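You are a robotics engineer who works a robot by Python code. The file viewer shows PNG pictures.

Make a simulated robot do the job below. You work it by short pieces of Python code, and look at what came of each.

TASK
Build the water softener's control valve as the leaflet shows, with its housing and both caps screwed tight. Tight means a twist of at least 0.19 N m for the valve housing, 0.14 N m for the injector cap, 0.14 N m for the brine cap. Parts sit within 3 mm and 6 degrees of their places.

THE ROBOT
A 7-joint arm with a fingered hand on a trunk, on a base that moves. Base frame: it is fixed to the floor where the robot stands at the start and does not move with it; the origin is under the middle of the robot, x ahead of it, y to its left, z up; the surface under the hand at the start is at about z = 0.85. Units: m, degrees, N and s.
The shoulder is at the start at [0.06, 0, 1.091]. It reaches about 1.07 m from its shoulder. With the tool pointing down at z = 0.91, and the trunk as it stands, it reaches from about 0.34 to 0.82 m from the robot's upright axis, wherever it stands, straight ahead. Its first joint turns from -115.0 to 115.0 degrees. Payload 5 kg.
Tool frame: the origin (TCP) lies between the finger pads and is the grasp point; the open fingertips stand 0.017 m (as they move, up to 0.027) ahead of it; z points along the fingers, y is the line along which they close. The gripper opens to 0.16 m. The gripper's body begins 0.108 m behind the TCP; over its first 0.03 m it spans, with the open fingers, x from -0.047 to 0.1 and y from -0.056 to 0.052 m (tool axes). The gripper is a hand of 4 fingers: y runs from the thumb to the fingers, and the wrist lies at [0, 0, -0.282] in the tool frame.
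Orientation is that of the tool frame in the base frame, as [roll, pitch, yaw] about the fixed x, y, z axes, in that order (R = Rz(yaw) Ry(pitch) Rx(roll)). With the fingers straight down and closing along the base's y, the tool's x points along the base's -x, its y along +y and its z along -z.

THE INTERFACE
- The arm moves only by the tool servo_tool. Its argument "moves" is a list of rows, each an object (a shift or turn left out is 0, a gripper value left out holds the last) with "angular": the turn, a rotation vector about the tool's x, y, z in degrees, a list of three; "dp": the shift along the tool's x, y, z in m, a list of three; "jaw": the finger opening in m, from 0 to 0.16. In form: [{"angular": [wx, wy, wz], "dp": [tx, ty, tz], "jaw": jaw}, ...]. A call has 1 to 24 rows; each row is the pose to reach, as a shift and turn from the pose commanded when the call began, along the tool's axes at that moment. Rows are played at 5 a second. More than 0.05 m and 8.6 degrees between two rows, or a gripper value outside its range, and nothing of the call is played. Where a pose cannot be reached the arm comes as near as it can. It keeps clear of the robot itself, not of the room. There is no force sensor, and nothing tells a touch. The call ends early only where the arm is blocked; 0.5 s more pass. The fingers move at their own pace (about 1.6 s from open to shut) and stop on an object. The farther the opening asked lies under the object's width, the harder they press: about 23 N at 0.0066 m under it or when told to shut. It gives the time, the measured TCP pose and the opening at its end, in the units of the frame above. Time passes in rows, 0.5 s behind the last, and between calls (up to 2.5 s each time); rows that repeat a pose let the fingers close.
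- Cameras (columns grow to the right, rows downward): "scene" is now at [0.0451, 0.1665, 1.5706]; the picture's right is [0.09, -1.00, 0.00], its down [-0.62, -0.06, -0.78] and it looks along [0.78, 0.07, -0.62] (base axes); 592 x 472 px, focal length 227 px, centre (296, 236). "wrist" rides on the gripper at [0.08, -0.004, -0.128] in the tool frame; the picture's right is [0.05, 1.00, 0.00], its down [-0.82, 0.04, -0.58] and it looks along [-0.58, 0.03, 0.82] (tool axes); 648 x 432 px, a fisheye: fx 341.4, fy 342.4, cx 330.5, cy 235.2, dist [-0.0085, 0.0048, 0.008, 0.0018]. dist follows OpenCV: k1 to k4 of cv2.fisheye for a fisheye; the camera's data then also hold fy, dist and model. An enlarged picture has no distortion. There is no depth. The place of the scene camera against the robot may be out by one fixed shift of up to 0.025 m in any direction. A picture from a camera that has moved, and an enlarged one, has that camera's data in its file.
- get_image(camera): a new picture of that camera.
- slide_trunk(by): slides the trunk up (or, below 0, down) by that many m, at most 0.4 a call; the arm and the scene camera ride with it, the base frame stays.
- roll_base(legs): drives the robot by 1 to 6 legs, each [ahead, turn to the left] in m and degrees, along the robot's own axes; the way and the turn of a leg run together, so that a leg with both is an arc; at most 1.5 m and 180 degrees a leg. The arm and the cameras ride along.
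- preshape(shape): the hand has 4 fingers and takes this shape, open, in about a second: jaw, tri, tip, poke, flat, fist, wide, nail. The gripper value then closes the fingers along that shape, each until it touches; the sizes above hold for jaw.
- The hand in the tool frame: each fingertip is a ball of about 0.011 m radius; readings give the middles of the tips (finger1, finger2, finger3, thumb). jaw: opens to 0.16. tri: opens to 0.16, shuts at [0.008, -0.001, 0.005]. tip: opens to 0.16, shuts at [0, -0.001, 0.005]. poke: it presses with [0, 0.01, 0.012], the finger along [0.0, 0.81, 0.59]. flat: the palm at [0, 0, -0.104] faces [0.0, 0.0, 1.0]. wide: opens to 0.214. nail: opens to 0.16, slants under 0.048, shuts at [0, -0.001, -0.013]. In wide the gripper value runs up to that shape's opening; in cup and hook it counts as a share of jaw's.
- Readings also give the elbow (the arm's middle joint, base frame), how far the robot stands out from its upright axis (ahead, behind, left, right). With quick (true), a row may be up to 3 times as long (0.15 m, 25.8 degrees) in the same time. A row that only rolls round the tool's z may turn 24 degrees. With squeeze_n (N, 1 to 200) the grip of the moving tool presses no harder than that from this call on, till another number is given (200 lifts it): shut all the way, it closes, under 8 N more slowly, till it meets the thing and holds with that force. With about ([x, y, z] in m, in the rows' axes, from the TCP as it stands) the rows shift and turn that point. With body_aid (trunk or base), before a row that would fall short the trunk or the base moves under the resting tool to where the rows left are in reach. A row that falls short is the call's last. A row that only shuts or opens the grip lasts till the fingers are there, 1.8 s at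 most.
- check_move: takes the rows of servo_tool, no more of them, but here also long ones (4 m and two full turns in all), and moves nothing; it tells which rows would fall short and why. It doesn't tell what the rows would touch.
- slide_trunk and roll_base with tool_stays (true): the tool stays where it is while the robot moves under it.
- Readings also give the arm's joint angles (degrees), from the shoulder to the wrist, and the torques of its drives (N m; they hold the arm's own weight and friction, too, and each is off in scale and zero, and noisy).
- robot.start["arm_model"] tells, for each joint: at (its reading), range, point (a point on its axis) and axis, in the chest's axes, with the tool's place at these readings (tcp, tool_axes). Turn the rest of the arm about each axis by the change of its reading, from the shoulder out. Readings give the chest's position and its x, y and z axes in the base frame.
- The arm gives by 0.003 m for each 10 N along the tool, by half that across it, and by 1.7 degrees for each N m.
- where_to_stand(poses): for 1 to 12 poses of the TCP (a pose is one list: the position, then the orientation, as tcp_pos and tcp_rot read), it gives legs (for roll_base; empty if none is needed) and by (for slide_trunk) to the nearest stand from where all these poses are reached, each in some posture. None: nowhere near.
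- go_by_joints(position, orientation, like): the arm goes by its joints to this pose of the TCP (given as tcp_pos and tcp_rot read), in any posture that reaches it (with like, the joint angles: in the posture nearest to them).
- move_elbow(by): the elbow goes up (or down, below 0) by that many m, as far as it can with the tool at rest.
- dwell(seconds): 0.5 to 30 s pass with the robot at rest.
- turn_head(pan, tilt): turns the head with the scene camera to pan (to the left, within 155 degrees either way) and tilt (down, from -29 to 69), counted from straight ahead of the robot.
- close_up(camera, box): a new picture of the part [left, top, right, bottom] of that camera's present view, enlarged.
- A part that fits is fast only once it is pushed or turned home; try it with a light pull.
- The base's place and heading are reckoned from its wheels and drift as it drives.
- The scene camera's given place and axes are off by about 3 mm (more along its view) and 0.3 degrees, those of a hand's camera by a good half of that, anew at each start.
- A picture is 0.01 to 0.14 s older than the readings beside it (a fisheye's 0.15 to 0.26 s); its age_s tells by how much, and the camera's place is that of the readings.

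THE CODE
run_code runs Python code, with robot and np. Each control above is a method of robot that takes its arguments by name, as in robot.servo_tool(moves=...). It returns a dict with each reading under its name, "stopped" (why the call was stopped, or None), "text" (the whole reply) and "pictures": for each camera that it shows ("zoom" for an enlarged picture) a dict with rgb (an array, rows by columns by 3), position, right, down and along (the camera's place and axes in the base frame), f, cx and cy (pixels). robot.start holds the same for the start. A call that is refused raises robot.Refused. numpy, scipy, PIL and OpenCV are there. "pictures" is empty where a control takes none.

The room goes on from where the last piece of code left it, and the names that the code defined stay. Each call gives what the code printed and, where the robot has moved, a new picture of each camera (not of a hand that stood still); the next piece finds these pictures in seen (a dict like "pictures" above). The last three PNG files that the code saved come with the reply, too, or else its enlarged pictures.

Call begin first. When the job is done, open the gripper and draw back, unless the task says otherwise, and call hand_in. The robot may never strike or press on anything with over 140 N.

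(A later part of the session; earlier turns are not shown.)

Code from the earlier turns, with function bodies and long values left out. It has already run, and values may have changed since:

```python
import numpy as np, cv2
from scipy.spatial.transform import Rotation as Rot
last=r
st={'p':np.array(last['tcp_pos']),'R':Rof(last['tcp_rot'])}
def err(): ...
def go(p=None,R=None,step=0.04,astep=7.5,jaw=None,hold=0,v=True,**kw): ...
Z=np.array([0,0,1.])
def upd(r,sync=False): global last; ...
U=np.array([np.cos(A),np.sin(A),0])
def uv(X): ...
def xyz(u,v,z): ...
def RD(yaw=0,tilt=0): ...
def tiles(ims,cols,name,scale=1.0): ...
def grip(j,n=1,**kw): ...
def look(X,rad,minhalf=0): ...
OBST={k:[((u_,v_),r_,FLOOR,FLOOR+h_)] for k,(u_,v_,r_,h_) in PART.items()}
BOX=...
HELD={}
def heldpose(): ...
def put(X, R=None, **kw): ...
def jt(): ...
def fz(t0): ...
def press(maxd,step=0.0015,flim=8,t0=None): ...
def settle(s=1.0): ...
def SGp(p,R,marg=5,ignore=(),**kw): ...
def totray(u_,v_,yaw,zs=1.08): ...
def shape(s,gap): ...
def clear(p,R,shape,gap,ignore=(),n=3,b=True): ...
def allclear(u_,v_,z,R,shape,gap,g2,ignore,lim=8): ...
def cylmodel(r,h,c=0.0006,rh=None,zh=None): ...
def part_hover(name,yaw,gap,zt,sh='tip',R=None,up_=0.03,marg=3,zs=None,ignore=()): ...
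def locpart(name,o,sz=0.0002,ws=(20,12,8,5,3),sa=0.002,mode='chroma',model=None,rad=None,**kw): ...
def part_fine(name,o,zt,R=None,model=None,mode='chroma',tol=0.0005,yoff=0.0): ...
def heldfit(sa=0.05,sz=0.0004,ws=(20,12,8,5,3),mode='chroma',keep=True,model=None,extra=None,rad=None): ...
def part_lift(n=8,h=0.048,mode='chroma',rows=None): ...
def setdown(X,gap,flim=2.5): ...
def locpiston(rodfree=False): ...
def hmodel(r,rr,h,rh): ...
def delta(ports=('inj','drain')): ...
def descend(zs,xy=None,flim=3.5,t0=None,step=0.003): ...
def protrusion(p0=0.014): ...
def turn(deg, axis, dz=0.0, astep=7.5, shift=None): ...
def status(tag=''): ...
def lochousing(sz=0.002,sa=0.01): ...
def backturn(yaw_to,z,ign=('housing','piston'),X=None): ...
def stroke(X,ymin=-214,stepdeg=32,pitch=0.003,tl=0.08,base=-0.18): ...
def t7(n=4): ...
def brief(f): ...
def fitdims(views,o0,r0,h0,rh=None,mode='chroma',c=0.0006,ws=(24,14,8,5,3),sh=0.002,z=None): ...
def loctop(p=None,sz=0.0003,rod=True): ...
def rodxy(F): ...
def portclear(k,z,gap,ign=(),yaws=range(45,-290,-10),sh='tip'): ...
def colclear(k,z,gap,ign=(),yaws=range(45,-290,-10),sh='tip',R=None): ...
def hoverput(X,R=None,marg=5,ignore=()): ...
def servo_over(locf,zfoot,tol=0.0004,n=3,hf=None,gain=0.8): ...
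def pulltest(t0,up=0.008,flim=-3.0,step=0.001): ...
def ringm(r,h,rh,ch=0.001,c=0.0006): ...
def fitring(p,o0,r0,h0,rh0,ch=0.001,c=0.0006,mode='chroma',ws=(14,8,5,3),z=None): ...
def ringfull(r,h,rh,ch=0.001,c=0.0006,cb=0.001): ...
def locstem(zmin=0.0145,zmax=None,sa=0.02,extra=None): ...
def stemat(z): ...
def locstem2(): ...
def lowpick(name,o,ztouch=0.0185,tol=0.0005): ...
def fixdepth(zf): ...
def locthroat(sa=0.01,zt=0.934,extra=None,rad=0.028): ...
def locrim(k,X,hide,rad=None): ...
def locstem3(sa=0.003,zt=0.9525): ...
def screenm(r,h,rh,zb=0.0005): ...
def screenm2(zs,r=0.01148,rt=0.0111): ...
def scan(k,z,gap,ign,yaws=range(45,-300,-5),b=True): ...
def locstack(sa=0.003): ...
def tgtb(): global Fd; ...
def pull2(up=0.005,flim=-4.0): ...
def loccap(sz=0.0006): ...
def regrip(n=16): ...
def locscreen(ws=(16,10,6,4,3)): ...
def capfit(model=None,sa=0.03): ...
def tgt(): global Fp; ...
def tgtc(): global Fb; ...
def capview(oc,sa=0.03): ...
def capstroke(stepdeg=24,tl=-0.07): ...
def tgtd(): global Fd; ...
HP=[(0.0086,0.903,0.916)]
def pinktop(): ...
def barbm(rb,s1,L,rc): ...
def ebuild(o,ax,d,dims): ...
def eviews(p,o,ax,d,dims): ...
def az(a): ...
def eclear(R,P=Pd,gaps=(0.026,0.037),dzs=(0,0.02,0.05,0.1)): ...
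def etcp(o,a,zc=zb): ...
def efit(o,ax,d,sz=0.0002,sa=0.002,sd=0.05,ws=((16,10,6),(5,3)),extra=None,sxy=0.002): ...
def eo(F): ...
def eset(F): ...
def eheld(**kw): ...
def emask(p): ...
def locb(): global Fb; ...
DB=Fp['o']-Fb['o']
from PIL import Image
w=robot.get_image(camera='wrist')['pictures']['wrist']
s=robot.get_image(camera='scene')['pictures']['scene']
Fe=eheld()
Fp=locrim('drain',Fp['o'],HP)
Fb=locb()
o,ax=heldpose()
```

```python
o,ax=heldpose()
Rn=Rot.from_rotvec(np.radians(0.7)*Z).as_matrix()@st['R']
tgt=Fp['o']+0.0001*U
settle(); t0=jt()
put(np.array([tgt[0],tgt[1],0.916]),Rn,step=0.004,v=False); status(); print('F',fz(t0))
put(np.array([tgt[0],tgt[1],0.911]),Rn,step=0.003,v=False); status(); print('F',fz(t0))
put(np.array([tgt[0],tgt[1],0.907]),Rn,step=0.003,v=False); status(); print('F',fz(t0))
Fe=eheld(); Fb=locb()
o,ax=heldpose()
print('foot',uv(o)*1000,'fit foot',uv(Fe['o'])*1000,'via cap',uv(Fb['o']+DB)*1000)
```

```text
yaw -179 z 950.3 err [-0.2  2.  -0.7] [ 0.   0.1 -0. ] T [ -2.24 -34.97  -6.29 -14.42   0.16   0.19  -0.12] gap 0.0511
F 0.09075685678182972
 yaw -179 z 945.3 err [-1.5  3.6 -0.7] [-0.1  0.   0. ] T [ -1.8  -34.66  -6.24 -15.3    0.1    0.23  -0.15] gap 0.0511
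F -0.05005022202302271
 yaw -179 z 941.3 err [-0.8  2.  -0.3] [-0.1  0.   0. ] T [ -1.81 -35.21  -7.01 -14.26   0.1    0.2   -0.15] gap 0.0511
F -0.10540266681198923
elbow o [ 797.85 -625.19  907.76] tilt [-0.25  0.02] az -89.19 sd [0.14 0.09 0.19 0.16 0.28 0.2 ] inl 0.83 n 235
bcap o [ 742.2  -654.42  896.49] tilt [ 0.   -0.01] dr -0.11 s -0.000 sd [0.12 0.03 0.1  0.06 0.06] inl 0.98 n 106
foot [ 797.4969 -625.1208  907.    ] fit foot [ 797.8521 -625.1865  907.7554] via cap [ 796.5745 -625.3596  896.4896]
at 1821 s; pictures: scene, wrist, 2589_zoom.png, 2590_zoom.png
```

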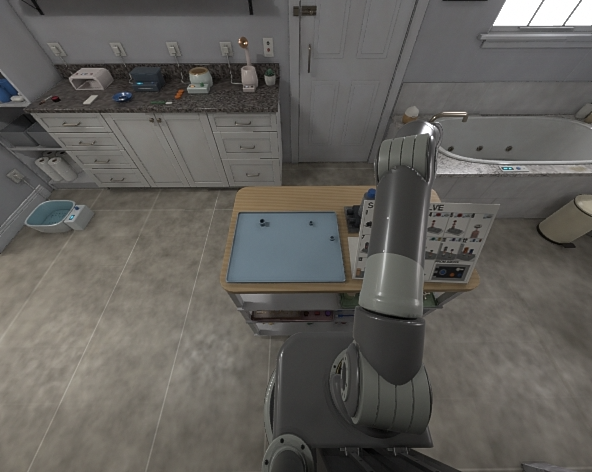

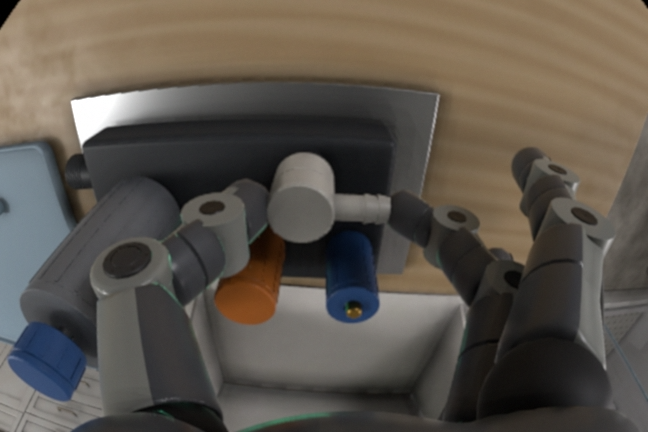

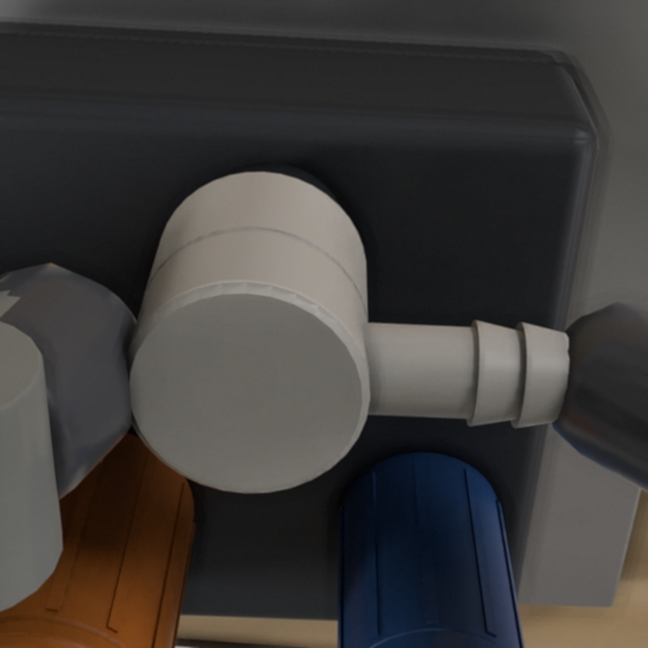

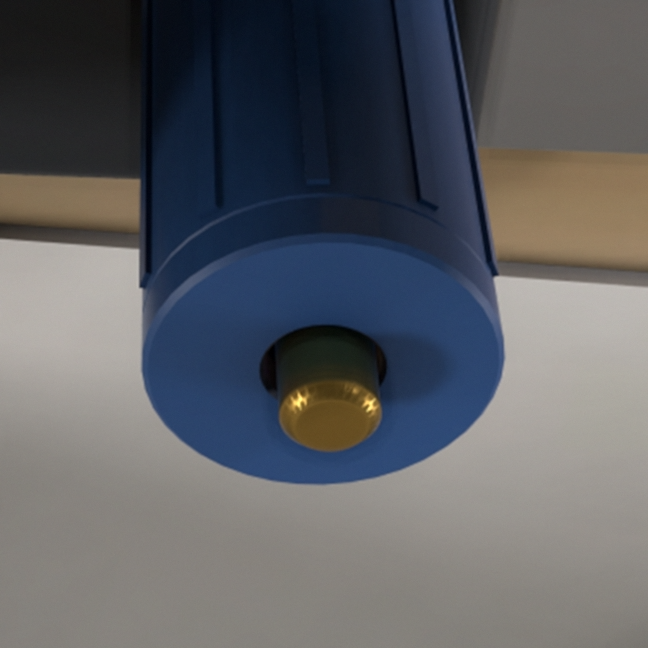

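```python
def locd(off=0.0003):
    F=dict(locb()); F['o']=F['o']+DB+off*U; return F
Fq=servo_over(locd,None,tol=0.0003,n=3,gain=0.7)
settle(); t0=jt()
d=press(0.007,step=0.001,flim=3.5,t0=t0)
o,ax=heldpose(); print('foot',uv(o)*1000); status()
Fq=locd(); print('e',uv(Fq['o']-o)*1000)
Fe=eheld()
```

```text
bcap o [ 742.21 -654.42  896.49] tilt [ 0. -0.] dr -0.11 s -0.000 sd [0.12 0.03 0.1  0.06 0.06] inl 0.98 n 106
  e [-0.62 -0.24]
bcap o [ 741.76 -654.59  896.49] tilt [ 0. -0.] dr -0.11 s -0.000 sd [0.12 0.03 0.1  0.06 0.06] inl 0.99 n 104
  e [-0.64 -0.25]
bcap o [ 742.7  -654.57  896.48] tilt [ 0. -0.] dr -0.15 s -0.000 sd [0.12 0.02 0.1  0.06 0.06] inl 0.99 n 105
  e [ 0.76 -0.05]
down 1.0  zerr -0.0  F -0.4 gap 0.0511
down 2.0  zerr -1.0  F 0.6 gap 0.0511
down 3.0  zerr -0.1  F 0.4 gap 0.0511
down 4.0  zerr -1.0  F -0.4 gap 0.0511
down 5.0  zerr -1.6  F 0.7 gap 0.0511
down 6.0  zerr 0.2  F 0.4 gap 0.0511
down 7.0  zerr -1.6  F 0.2 gap 0.0511
foot [ 797.1475 -625.4946  900.    ]
 yaw -179 z 934.3 err [-1.4  2.4 -1.6] [ 0. -0.  0.] T [ -1.87 -34.59  -6.64 -14.98   0.12   0.23  -0.19] gap 0.0511
bcap o [ 741.47 -654.58  896.5 ] tilt [ 0. -0.] dr -0.05 s -0.000 sd [0.12 0.03 0.1  0.06 0.06] inl 0.98 n 104
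e [-1.0108 -0.0205 -3.5027]
elbow o [ 797.55 -625.59  900.74] tilt [-0.41  0.19] az -88.99 sd [0.14 0.1  0.19 0.16 0.28 0.2 ] inl 0.81 n 234
at 1830 s; pictures: scene, wrist, 2598_zoom.png, 2609_zoom.png, 2610_zoom.png
```

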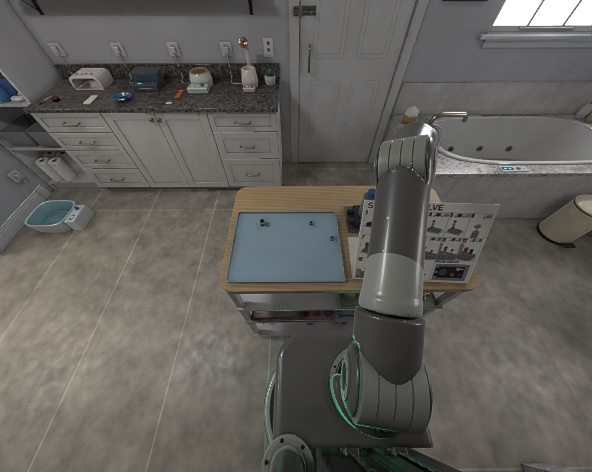

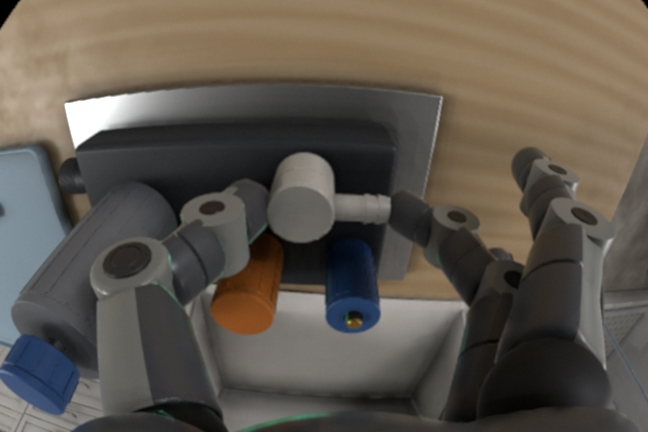

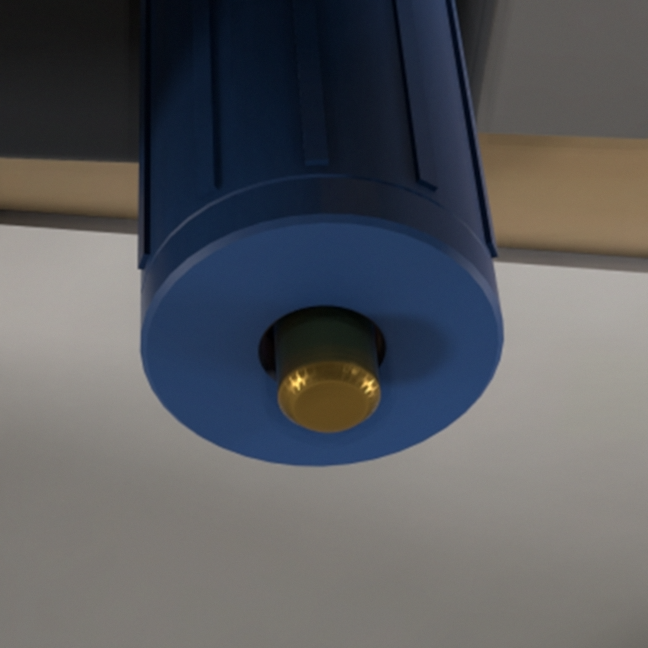

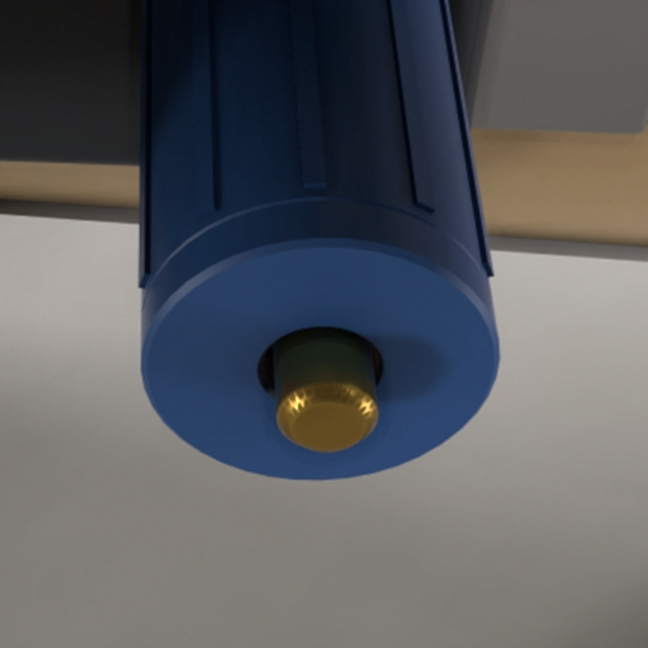

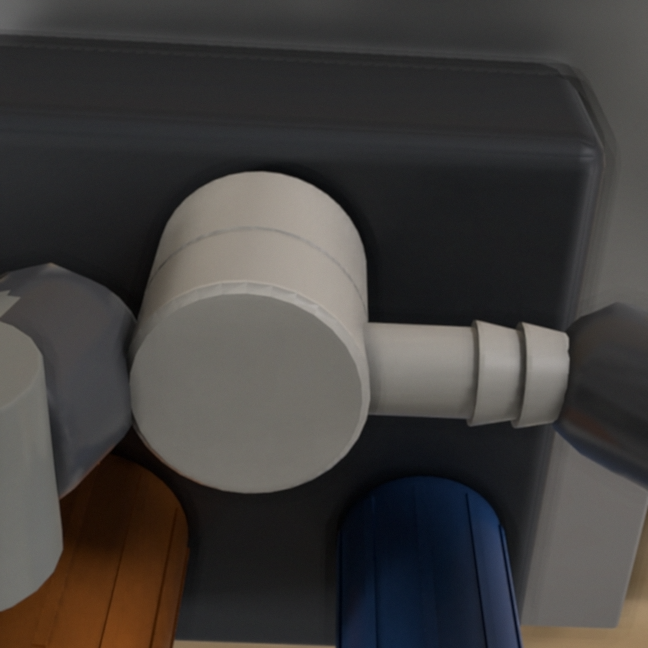

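```python
go(st['p']-0.0004*U,v=False)
d=press(0.007,step=0.001,flim=5,t0=t0)
o,ax=heldpose(); print('foot',uv(o)*1000); status()
Fq=locd(); print('e',uv(Fq['o']-o)*1000)
Fe=eheld()
```

```text
down 1.0  zerr -1.0  F 0.5 gap 0.0511
down 2.0  zerr 0.2  F -0.0 gap 0.0511
down 3.0  zerr -0.5  F 0.3 gap 0.0511
down 4.0  zerr -0.0  F 1.0 gap 0.0511
down 5.0  zerr 1.0  F 3.6 gap 0.0511
down 6.0  zerr 1.9  F 6.7 gap 0.0511
foot [ 796.7475 -625.4946  894.    ]
 yaw -179 z 928.3 err [-0.4  1.9  1.9] [ 0.3 -0.2 -0. ] T [ -1.26 -30.63  -6.53 -11.82  -0.22   0.67  -0.08] gap 0.0511
bcap o [ 743.21 -654.02  896.46] tilt [ 0. -0.] dr -0.31 s -0.000 sd [0.13 0.03 0.1  0.06 0.06] inl 0.97 n 103
e [1.1336 0.5336 2.4554]
elbow o [ 797.29 -625.66  894.67] tilt [-1.18  0.18] az -88.77 sd [0.15 0.1  0.19 0.17 0.29 0.21] inl 0.78 n 234
at 1834 s; pictures: scene, wrist, 2620_zoom.png, 2621_zoom.png
```

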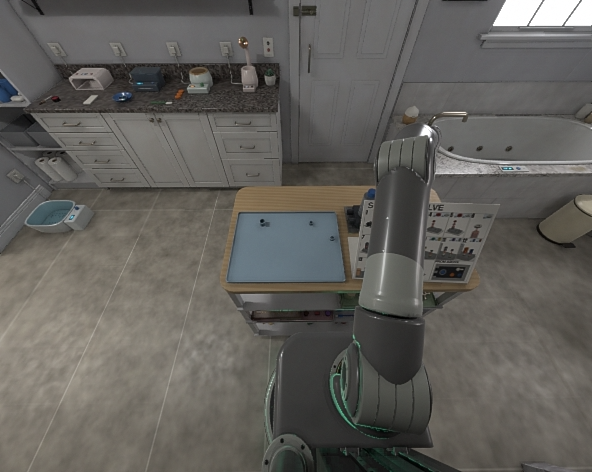

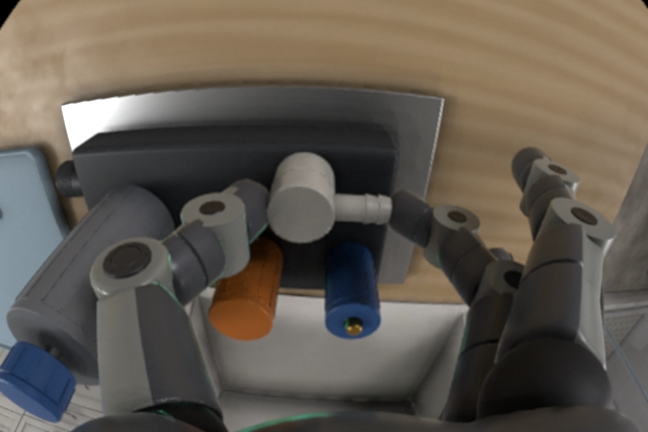

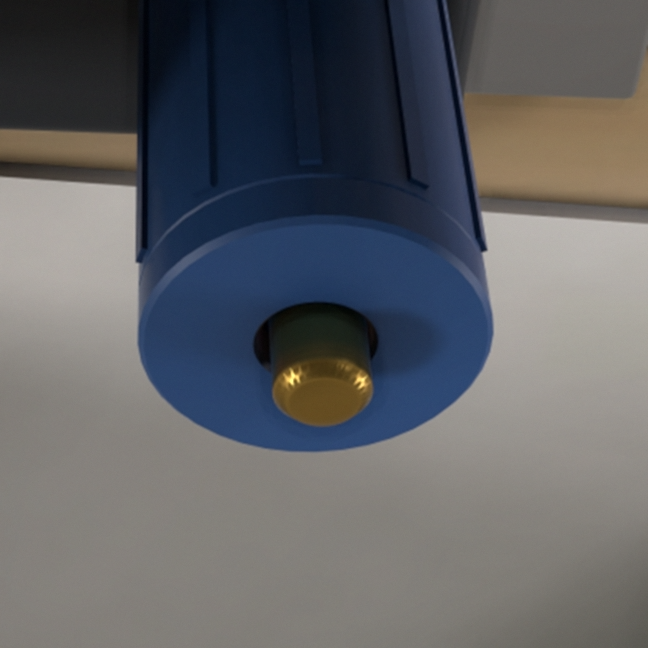

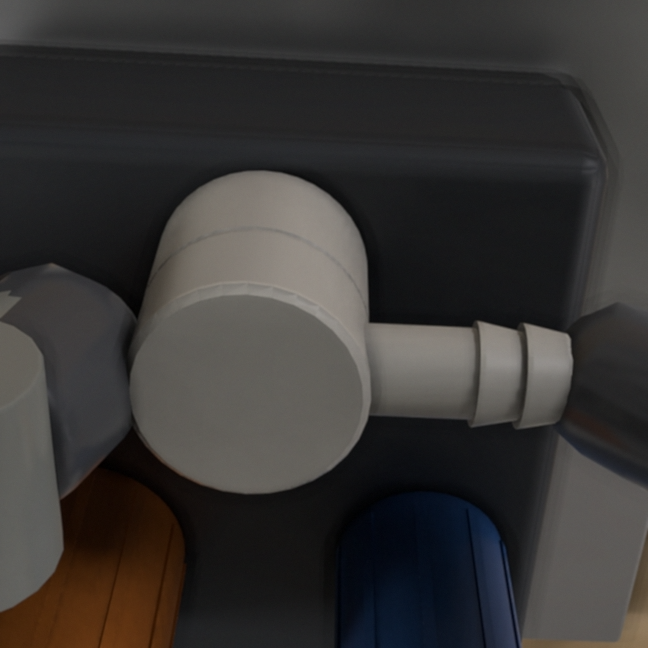

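```python
d=press(0.001,step=0.001,flim=9,t0=t0)
upd(robot.dwell(seconds=1.0)); print('F',fz(t0)); status()
Fe=eheld()
# unload
go(st['p']+0.003*Z,step=0.001,v=False); print('F',fz(t0)); status()
fs=pull2(up=0.005,flim=-3.5)
status()
Fe=eheld()
```

```text
down 1.0  zerr 2.7  F 8.6 gap 0.0511
F 8.118624132873329
 yaw -179 z 927.3 err [-0.5  2.   2.7] [ 0.3 -0.2 -0. ] T [ -1.66 -30.16  -6.13 -10.29  -0.18   0.53  -0.22] gap 0.0511
elbow o [ 797.25 -625.69  893.66] tilt [-1.39  0.17] az -88.65 sd [0.15 0.1  0.19 0.18 0.29 0.22] inl 0.76 n 234
F 2.8632817239100903
 yaw -179 z 930.3 err [-0.6  2.   0.3] [ 0.2 -0.1 -0. ] T [ -2.07 -33.75  -6.96 -12.05  -0.26   0.83  -0.15] gap 0.0511
pull [(-2.2, np.float64(-0.6)), (-3.6, np.float64(-3.3))] back 0.7
 yaw -179 z 930.3 err [ 0.4  3.  -1.6] [ 0.1 -0.2  0. ] T [ -1.02 -32.81  -6.51 -12.59  -0.22   0.8   -0.13] gap 0.0509
elbow o [ 797.61 -625.82  896.71] tilt [-0.74  0.11] az -89.09 sd [0.14 0.1  0.19 0.17 0.28 0.2 ] inl 0.80 n 233
at 1840 s; pictures: scene, wrist, 2626_zoom.png, 2633_zoom.png
```

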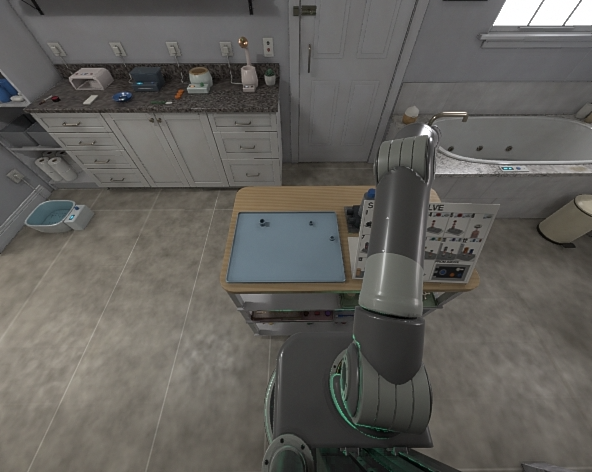

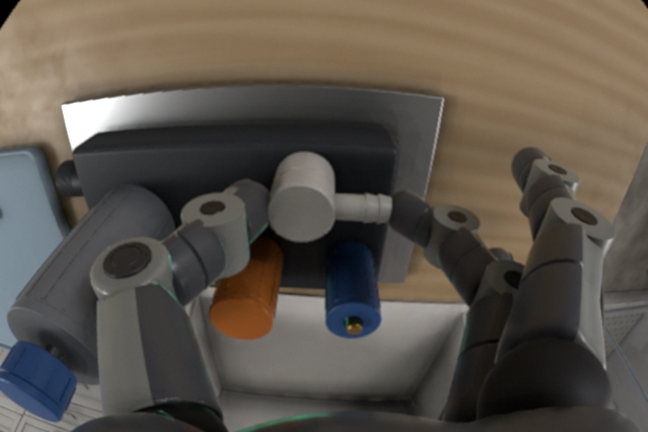

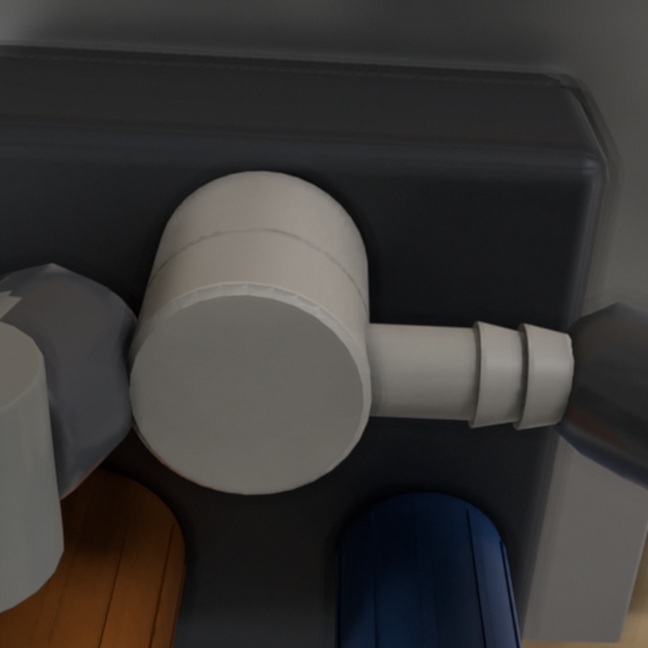

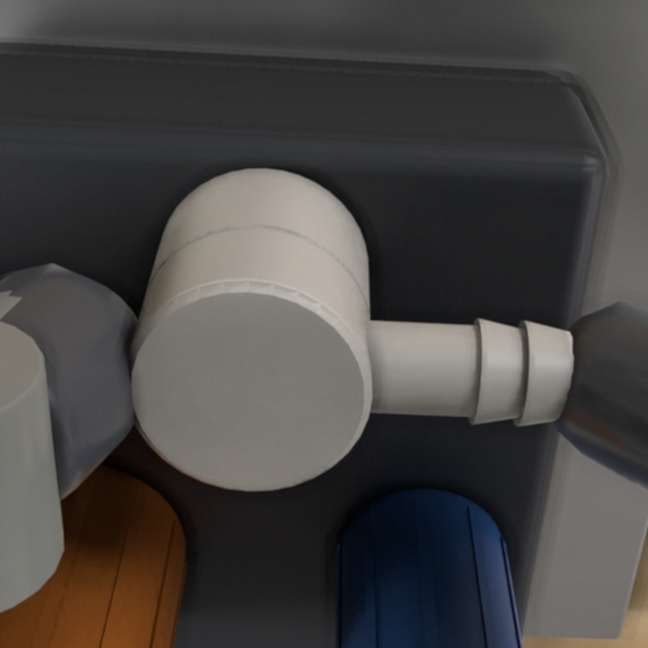

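```python
z0=st['p'][2]; p0=st['p'].copy()
o,ax=heldpose(); Xl=o+0.02*Z
pa=look(Xl,0.05)
for k in range(1,6):
    go(p0+0.001*k*Z,v=False); f=fz(t0); print(k,'F %.1f zerr %.1f gap %.1f'%(f,err()[0][2]*1000,last['finger_gap']*1000), last['tcp_pos'])
    if f<-5: break
settle(); print('F',fz(t0))
Fb2=locb()
o,ax=heldpose(); pb=look(o+0.02*Z,0.05)
go(p0,step=0.002,v=False); print('back F',fz(t0)); status()
tiles([pa['rgb'],pb['rgb']],2,'t.png')
```

```text
1 F 0.7 zerr -2.5 gap 50.9 [1.0186, -0.0404, 0.9288]
2 F -0.5 zerr -3.3 gap 50.9 [1.0186, -0.0404, 0.929]
3 F -1.7 zerr -4.1 gap 50.9 [1.0185, -0.0404, 0.9292]
4 F -1.6 zerr -5.1 gap 50.9 [1.0185, -0.0404, 0.9292]
5 F -3.7 zerr -5.8 gap 50.8 [1.0184, -0.0404, 0.9295]
F -3.3023719906210176
bcap o [ 744.26 -654.23  896.47] tilt [-0. -0.] dr -0.22 s -0.000 sd [0.14 0.04 0.1  0.06 0.06] inl 0.52 n 60
back F 3.16255115420155
 yaw -179 z 930.3 err [ 0.4  3.1 -1.5] [ 0.1 -0.1 -0.1] T [ -2.05 -33.46  -6.62 -12.13  -0.27   0.74  -0.29] gap 0.0505
at 1844 s; pictures: scene, wrist, t.png
```

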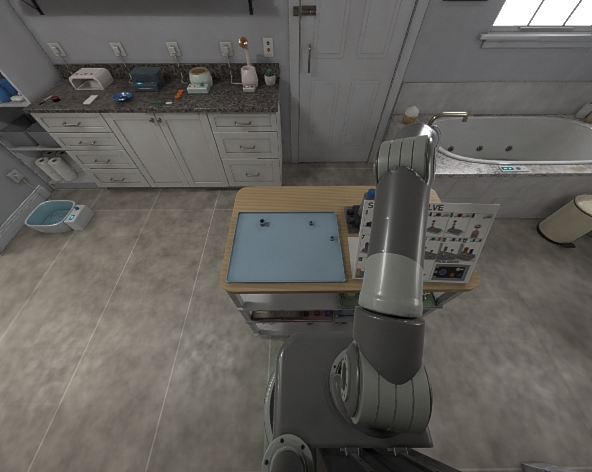

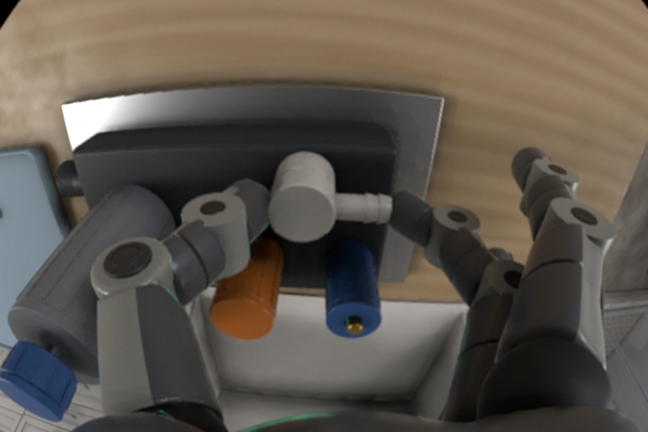

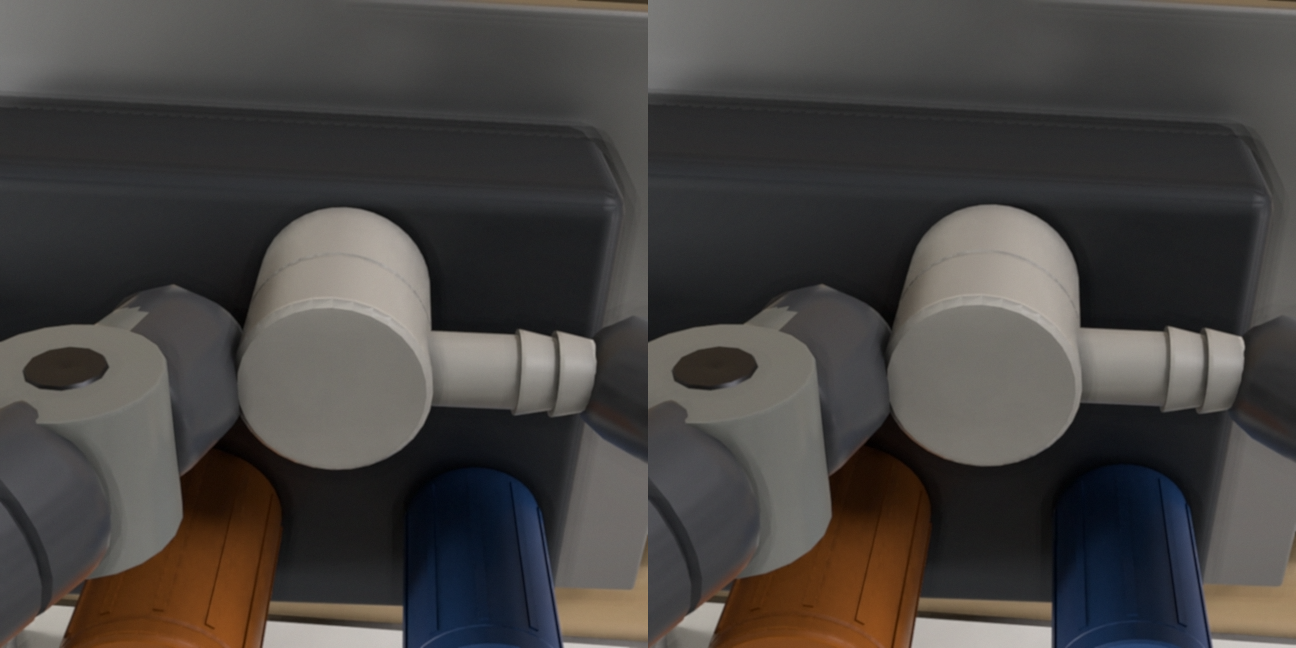

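```python
print(clear(st['p'],st['R'],'tip',0.064,ignore=('pink','port_drain'),n=4))
o,ax=heldpose(); d_e=st['R']@HELD['d']; Oe=o.copy()
go(st['p']-0.0005*Z,v=False)
grip(0.064,2); HELD.clear(); status()
Fe=efit(np.array([Oe[0],Oe[1],0.895]),Z,d_e,sz=0.002,sa=0.03)
go(st['p']+0.03*Z,step=0.008,v=False); status()
Fe2=efit(Fe['o'],Z,Fe['d'],sz=0.002,sa=0.03)
Fb=locb()
print('via cap',uv(Fb['o']+DB)*1000)
tiles([Fe['vis'][0],Fe2['vis'][0]],2,'t.png')
```

```text
[(15.3, 'housing', 'th'), (17.2, 'body', 'th'), (22.8, 'orange', 'th'), (29.6, 'knob', 'th')]
 yaw -179 z 929.8 err [-1.7  3.3 -0.5] [ 0.1 -0.1 -0.1] T [ -2.04 -34.94  -6.52 -14.7    0.03   0.31  -0.18] gap 0.0632
elbow o [ 798.75 -625.97  897.94] tilt [0.26 0.07] az -89.68 sd [0.13 0.07 0.17 0.12 0.23 0.15] inl 0.90 n 305
 yaw -179 z 959.8 err [-1.6  2.7 -0.6] [ 0.1 -0.1 -0.1] T [ -1.1  -33.75  -6.61 -15.5   -0.07   0.38  -0.27] gap 0.0632
elbow o [ 798.33 -626.04  897.72] tilt [0.18 0.15] az -89.48 sd [0.09 0.06 0.16 0.11 0.18 0.12] inl 0.99 n 298
Traceback (most recent call last):
  File "code267", line 8, in <module>
    Fb=locb()
  File "code257", line 10, in locb
    p2=tshot(ob+0.044*Z,0.026); p2['mask']=p2['mask']|emask(p2)|modelmask(p2,[('sil',cyl(0.0052,0.0485,0.06))],ob,Z,8)
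                                                      ~~~~~^^^^
  File "code257", line 5, in emask
    o,ax=heldpose(); d=st['R']@HELD['d']
         ~~~~~~~~^^
  File "code43", line 4, in heldpose
    def heldpose(): return st['p']+st['R']@HELD['o'],st['R']@HELD['ax']
                                           ~~~~^^^^^
KeyError: 'o'
at 1849 s; pictures: scene, wrist, 2649_zoom.png, 2652_zoom.png, 2653_zoom.png
```

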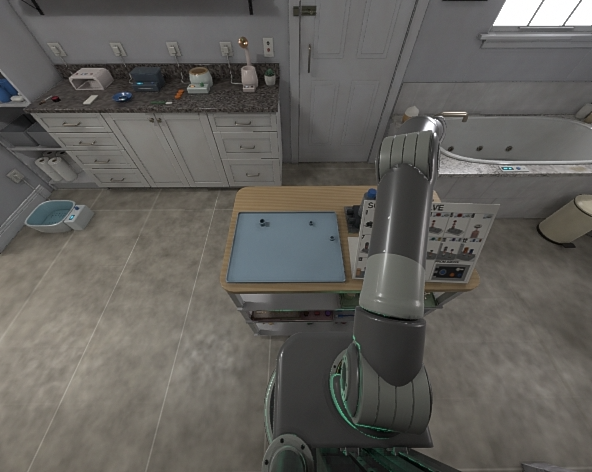

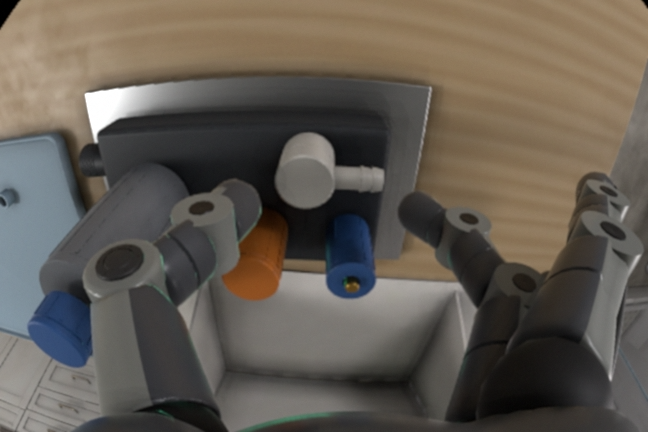

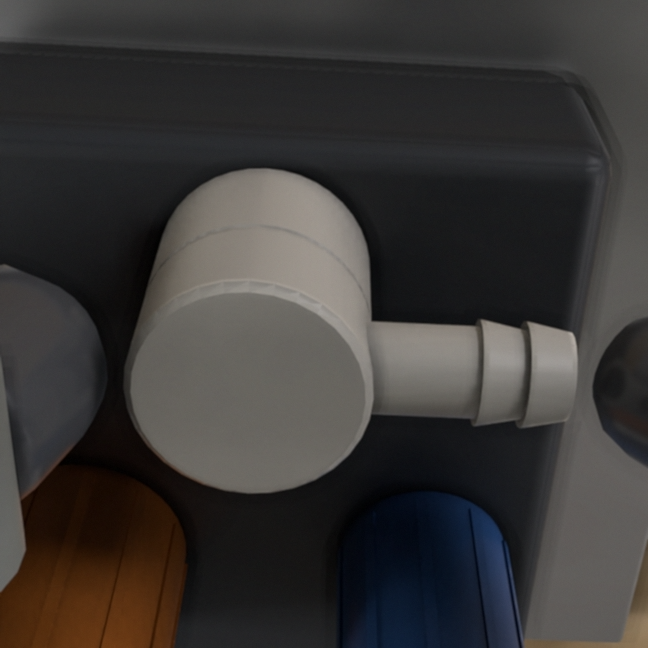

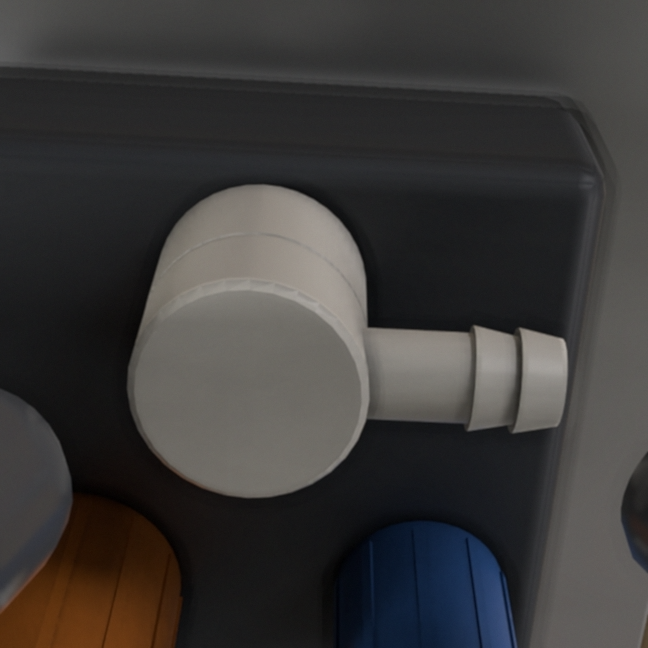

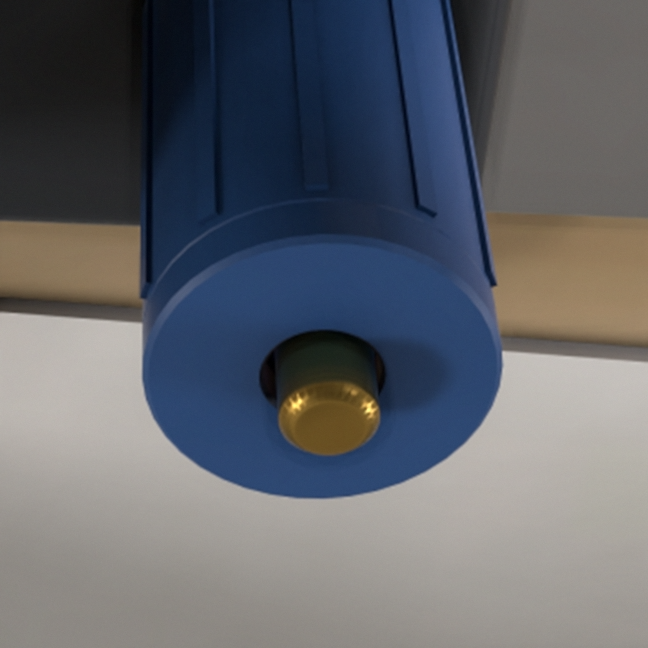

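```python
OBST['elbow']=[((0.7974,-0.6245),0.016,0.895,0.933)]+[((0.7974,-0.6245-s),0.007,0.917,0.931) for s in (0.02,0.027,0.035)]
go(np.array([st['p'][0],st['p'][1],1.10]),step=0.02,v=False); status()
import os,glob
fs=[f for f in glob.glob('*.png') if not f[0].isdigit()]
print(os.getcwd(),fs)
print(BOX)
```

```text
yaw -179 z 1100.0 err [-0.6  1.5  0.3] [ 0.1 -0.1 -0.1] T [ -1.15 -33.29  -6.15 -15.98  -0.04   0.37  -0.23] gap 0.0632
/workdir/runs/start0 ['t.png', 'a.png', 'c.png', 's.png', 'w.png', 'look.png', 'b.png']
{'body': ([0.722, -0.68, 0.85], [0.82, -0.455, 0.896]), 'rimR': ([0.4646, -0.4048, 0.85], [0.807, -0.401, 0.863]), 'rimL': ([0.4646, 0.034, 0.85], [0.807, 0.039, 0.863]), 'rimF': ([0.8032, -0.4048, 0.85], [0.807, 0.039, 0.863]), 'rimN': ([0.4646, -0.4048, 0.85], [0.4685, 0.039, 0.863])}
at 1851 s; pictures: scene, wrist
```

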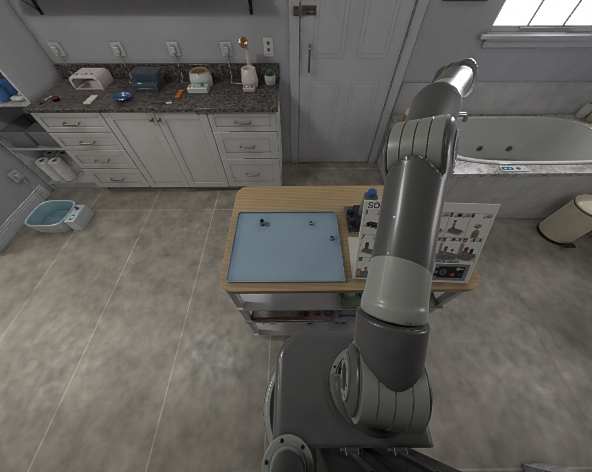

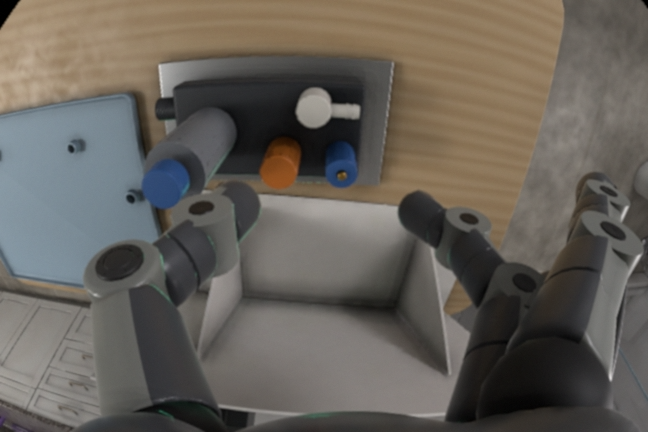

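```python
settle()
pv=look(xyz(0.775,-0.575,0.93),0.135)
Image.fromarray(pv['rgb']).save('a.png')
Fe3=efit(Fe2['o'],Z,Fe2['d'],sz=0.002,sa=0.03)
totray(0.66,-0.15,-90,zs=1.14)
status()
s=robot.get_image(camera='scene')['pictures']['scene']
z=robot.close_up(camera='scene',box=[345,185,510,300])['pictures']['zoom']
Image.fromarray(z['rgb']).save('b.png')
```

```text
elbow o [ 798.62 -625.05  899.02] tilt [0.33 0.17] az -89.61 sd [0.09 0.06 0.31 0.09 0.13 0.09] inl 0.97 n 278
 yaw -90 z 1140.0 err [ 0.3  2.5 -0.6] [ 0.  -0.2  0.1] T [ -1.89 -23.67  -2.28 -17.09   0.21   0.38  -0.14] gap 0.0636
at 1858 s; pictures: scene, wrist, a.png, b.png
```

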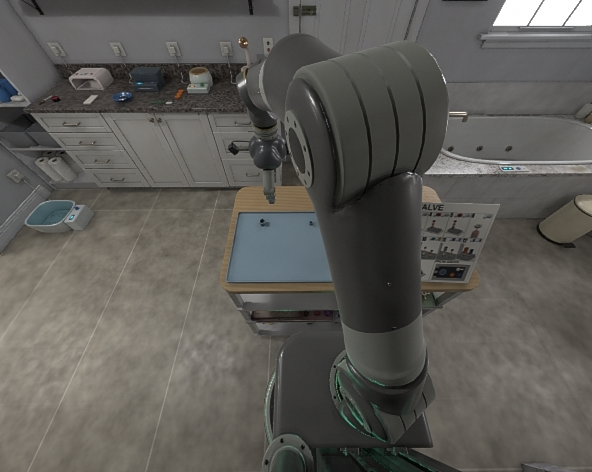

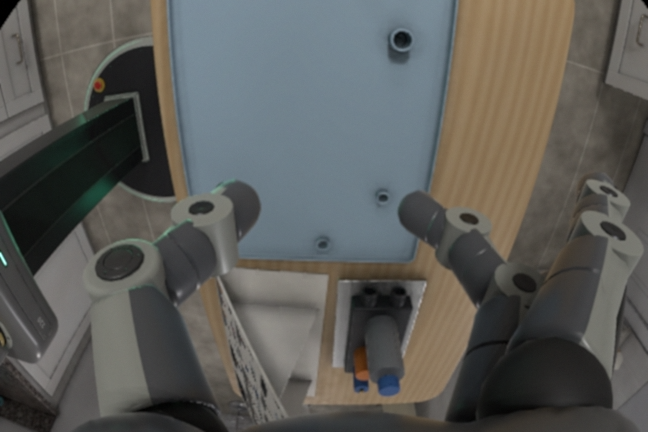

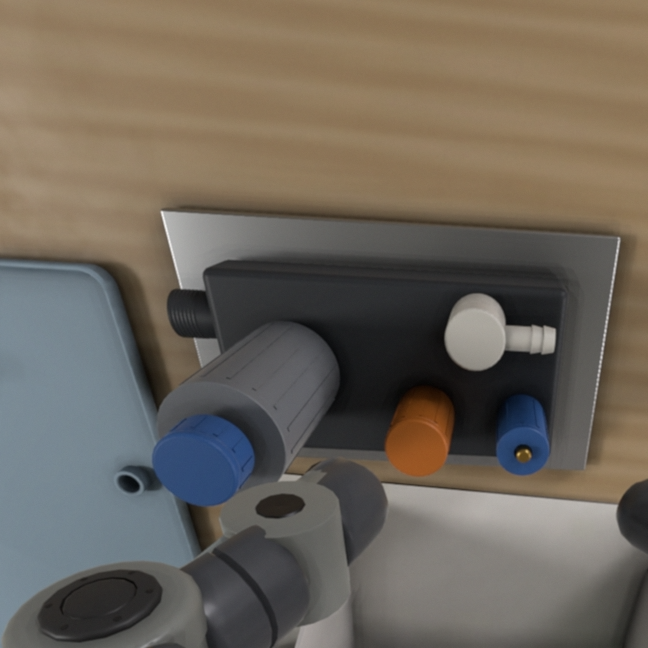

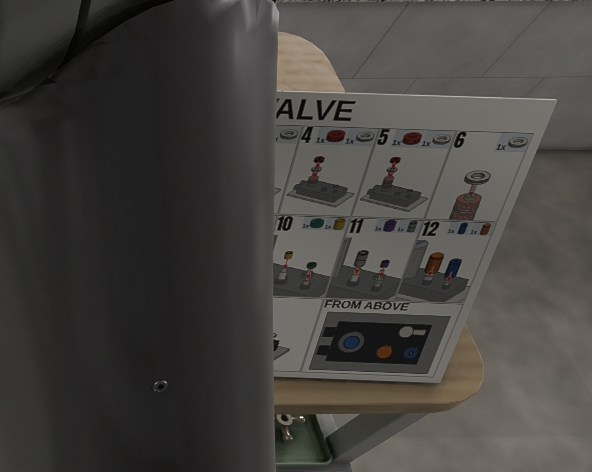

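```python
SGp(xyz(0.60,0.22,1.14),RD(-60),step=0.035,v=False); status()
s=robot.get_image(camera='scene')['pictures']['scene']
z1=robot.close_up(camera='scene',box=[350,195,440,285])['pictures']['zoom']
z2=robot.close_up(camera='scene',box=[412,195,502,285])['pictures']['zoom']
z3=robot.close_up(camera='scene',box=[215,170,510,310])['pictures']['zoom']
tiles([z1['rgb'],z2['rgb']],2,'a.png',scale=1.5)
Image.fromarray(z3['rgb']).save('b.png')
```

```text
yaw -60 z 1140.0 err [0.9 2.3 1.5] [-0.2 -0.  -0. ] T [ -2.38 -35.85  -0.61 -16.69   0.2    0.23  -0.14] gap 0.0636
at 1860 s; pictures: scene, wrist, a.png, b.png
```

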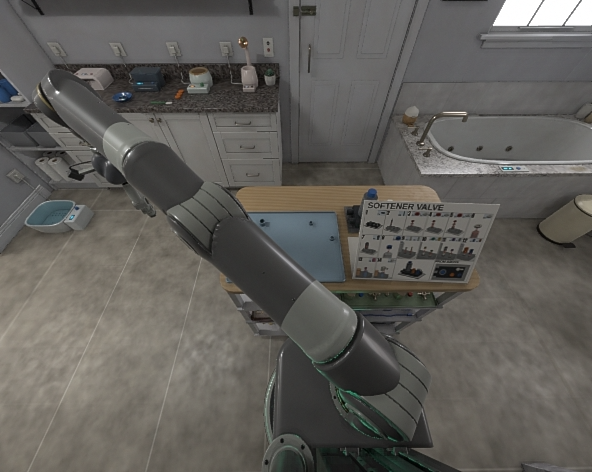

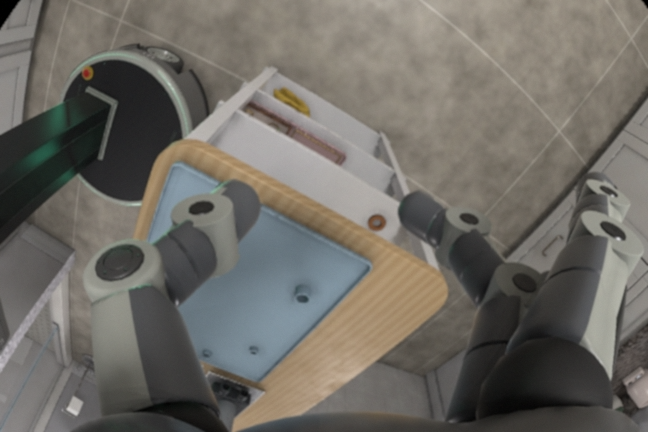

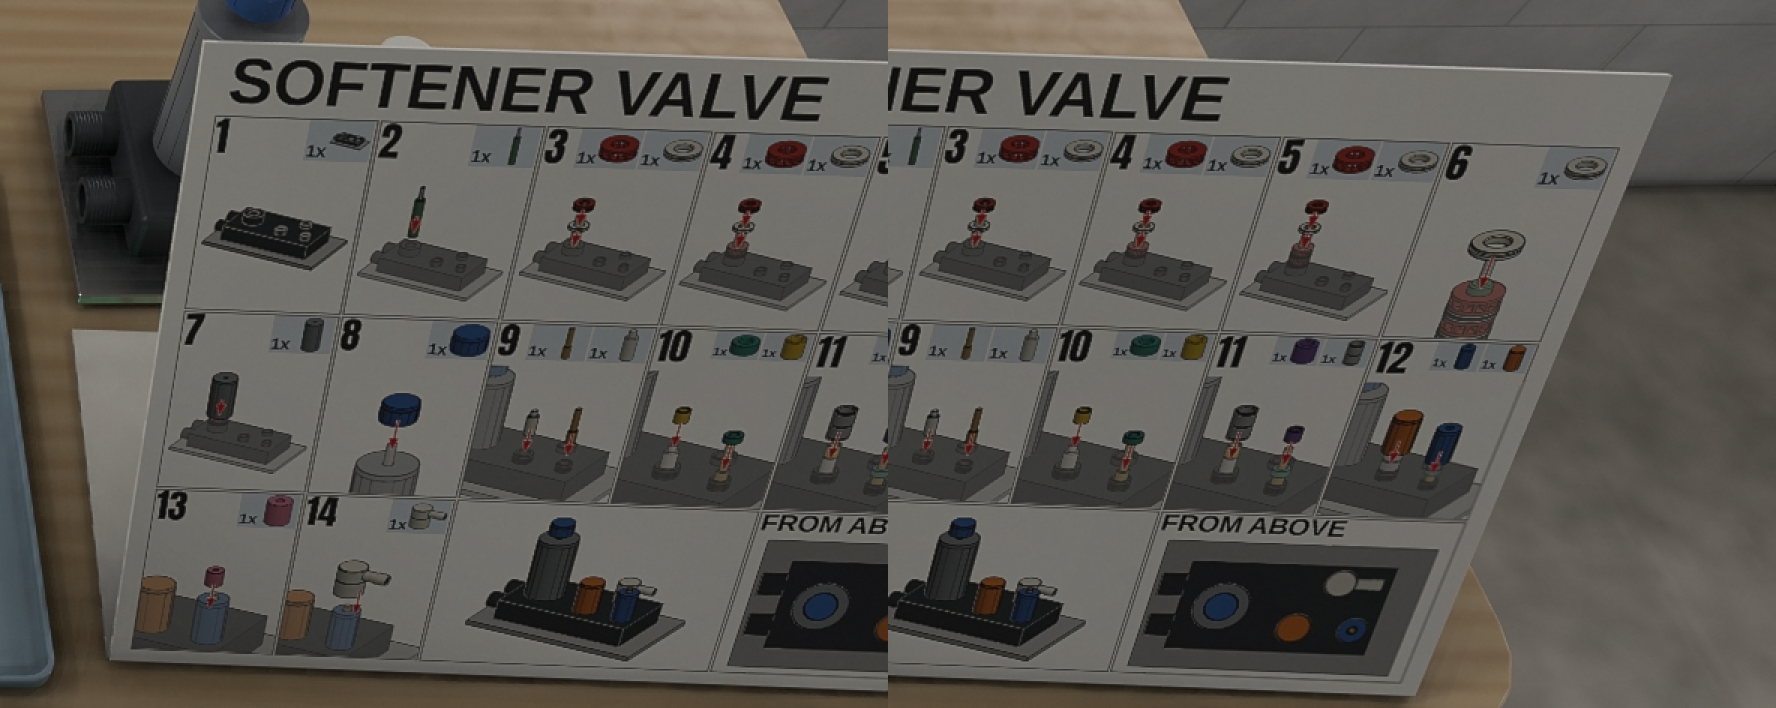

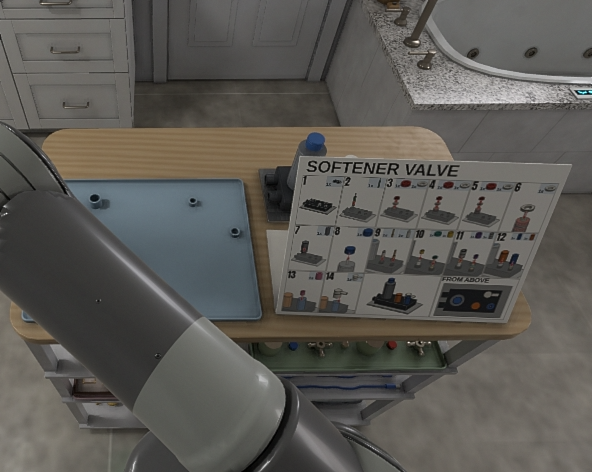

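```python
z=robot.close_up(camera='wrist',box=[336,182,416,262])['pictures']['zoom']
Image.fromarray(z['rgb']).save('a.png')
upd(robot.preshape(shape='jaw'))
grip(0.16,2,squeeze_n=200)
status(); print(last['stopped'], clear(st['p'],st['R'],'tip',0.16))
```

```text
yaw -60 z 1140.0 err [0.8 1.4 0.6] [-0.2 -0.  -0.1] T [ -1.92 -36.31  -1.2  -16.88   0.1    0.35  -0.22] gap 0.1593
None [(291.6, 'rimL', 'th'), (295.9, 'rimN', 'th'), (344.2, 'rimF', 'f3b')]
at 1862 s; pictures: scene, wrist, a.png
```

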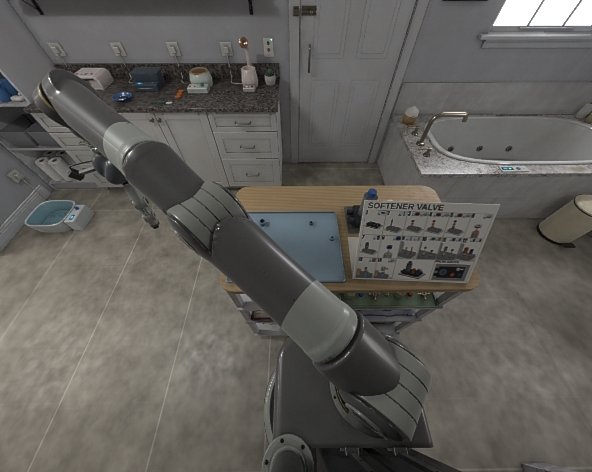

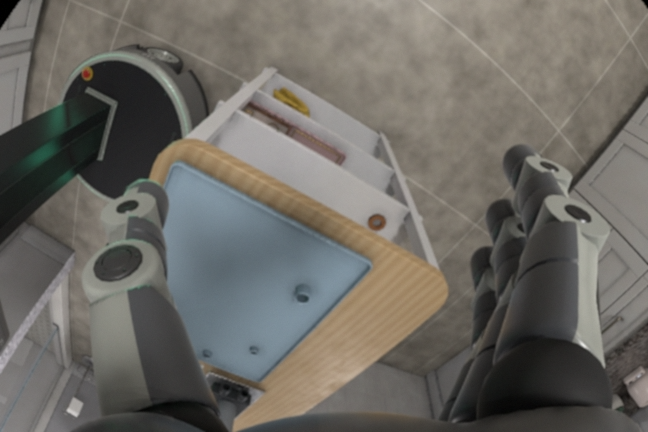

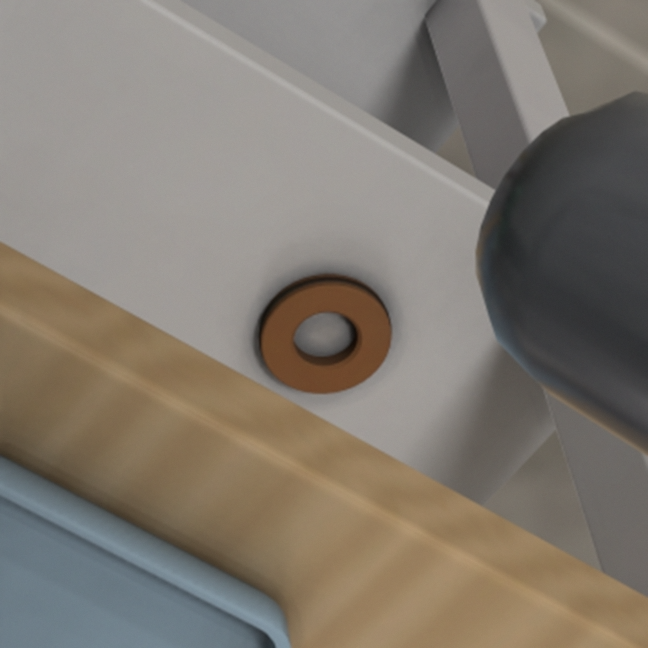

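Request:
hand_in()

```text
Handed in.
```

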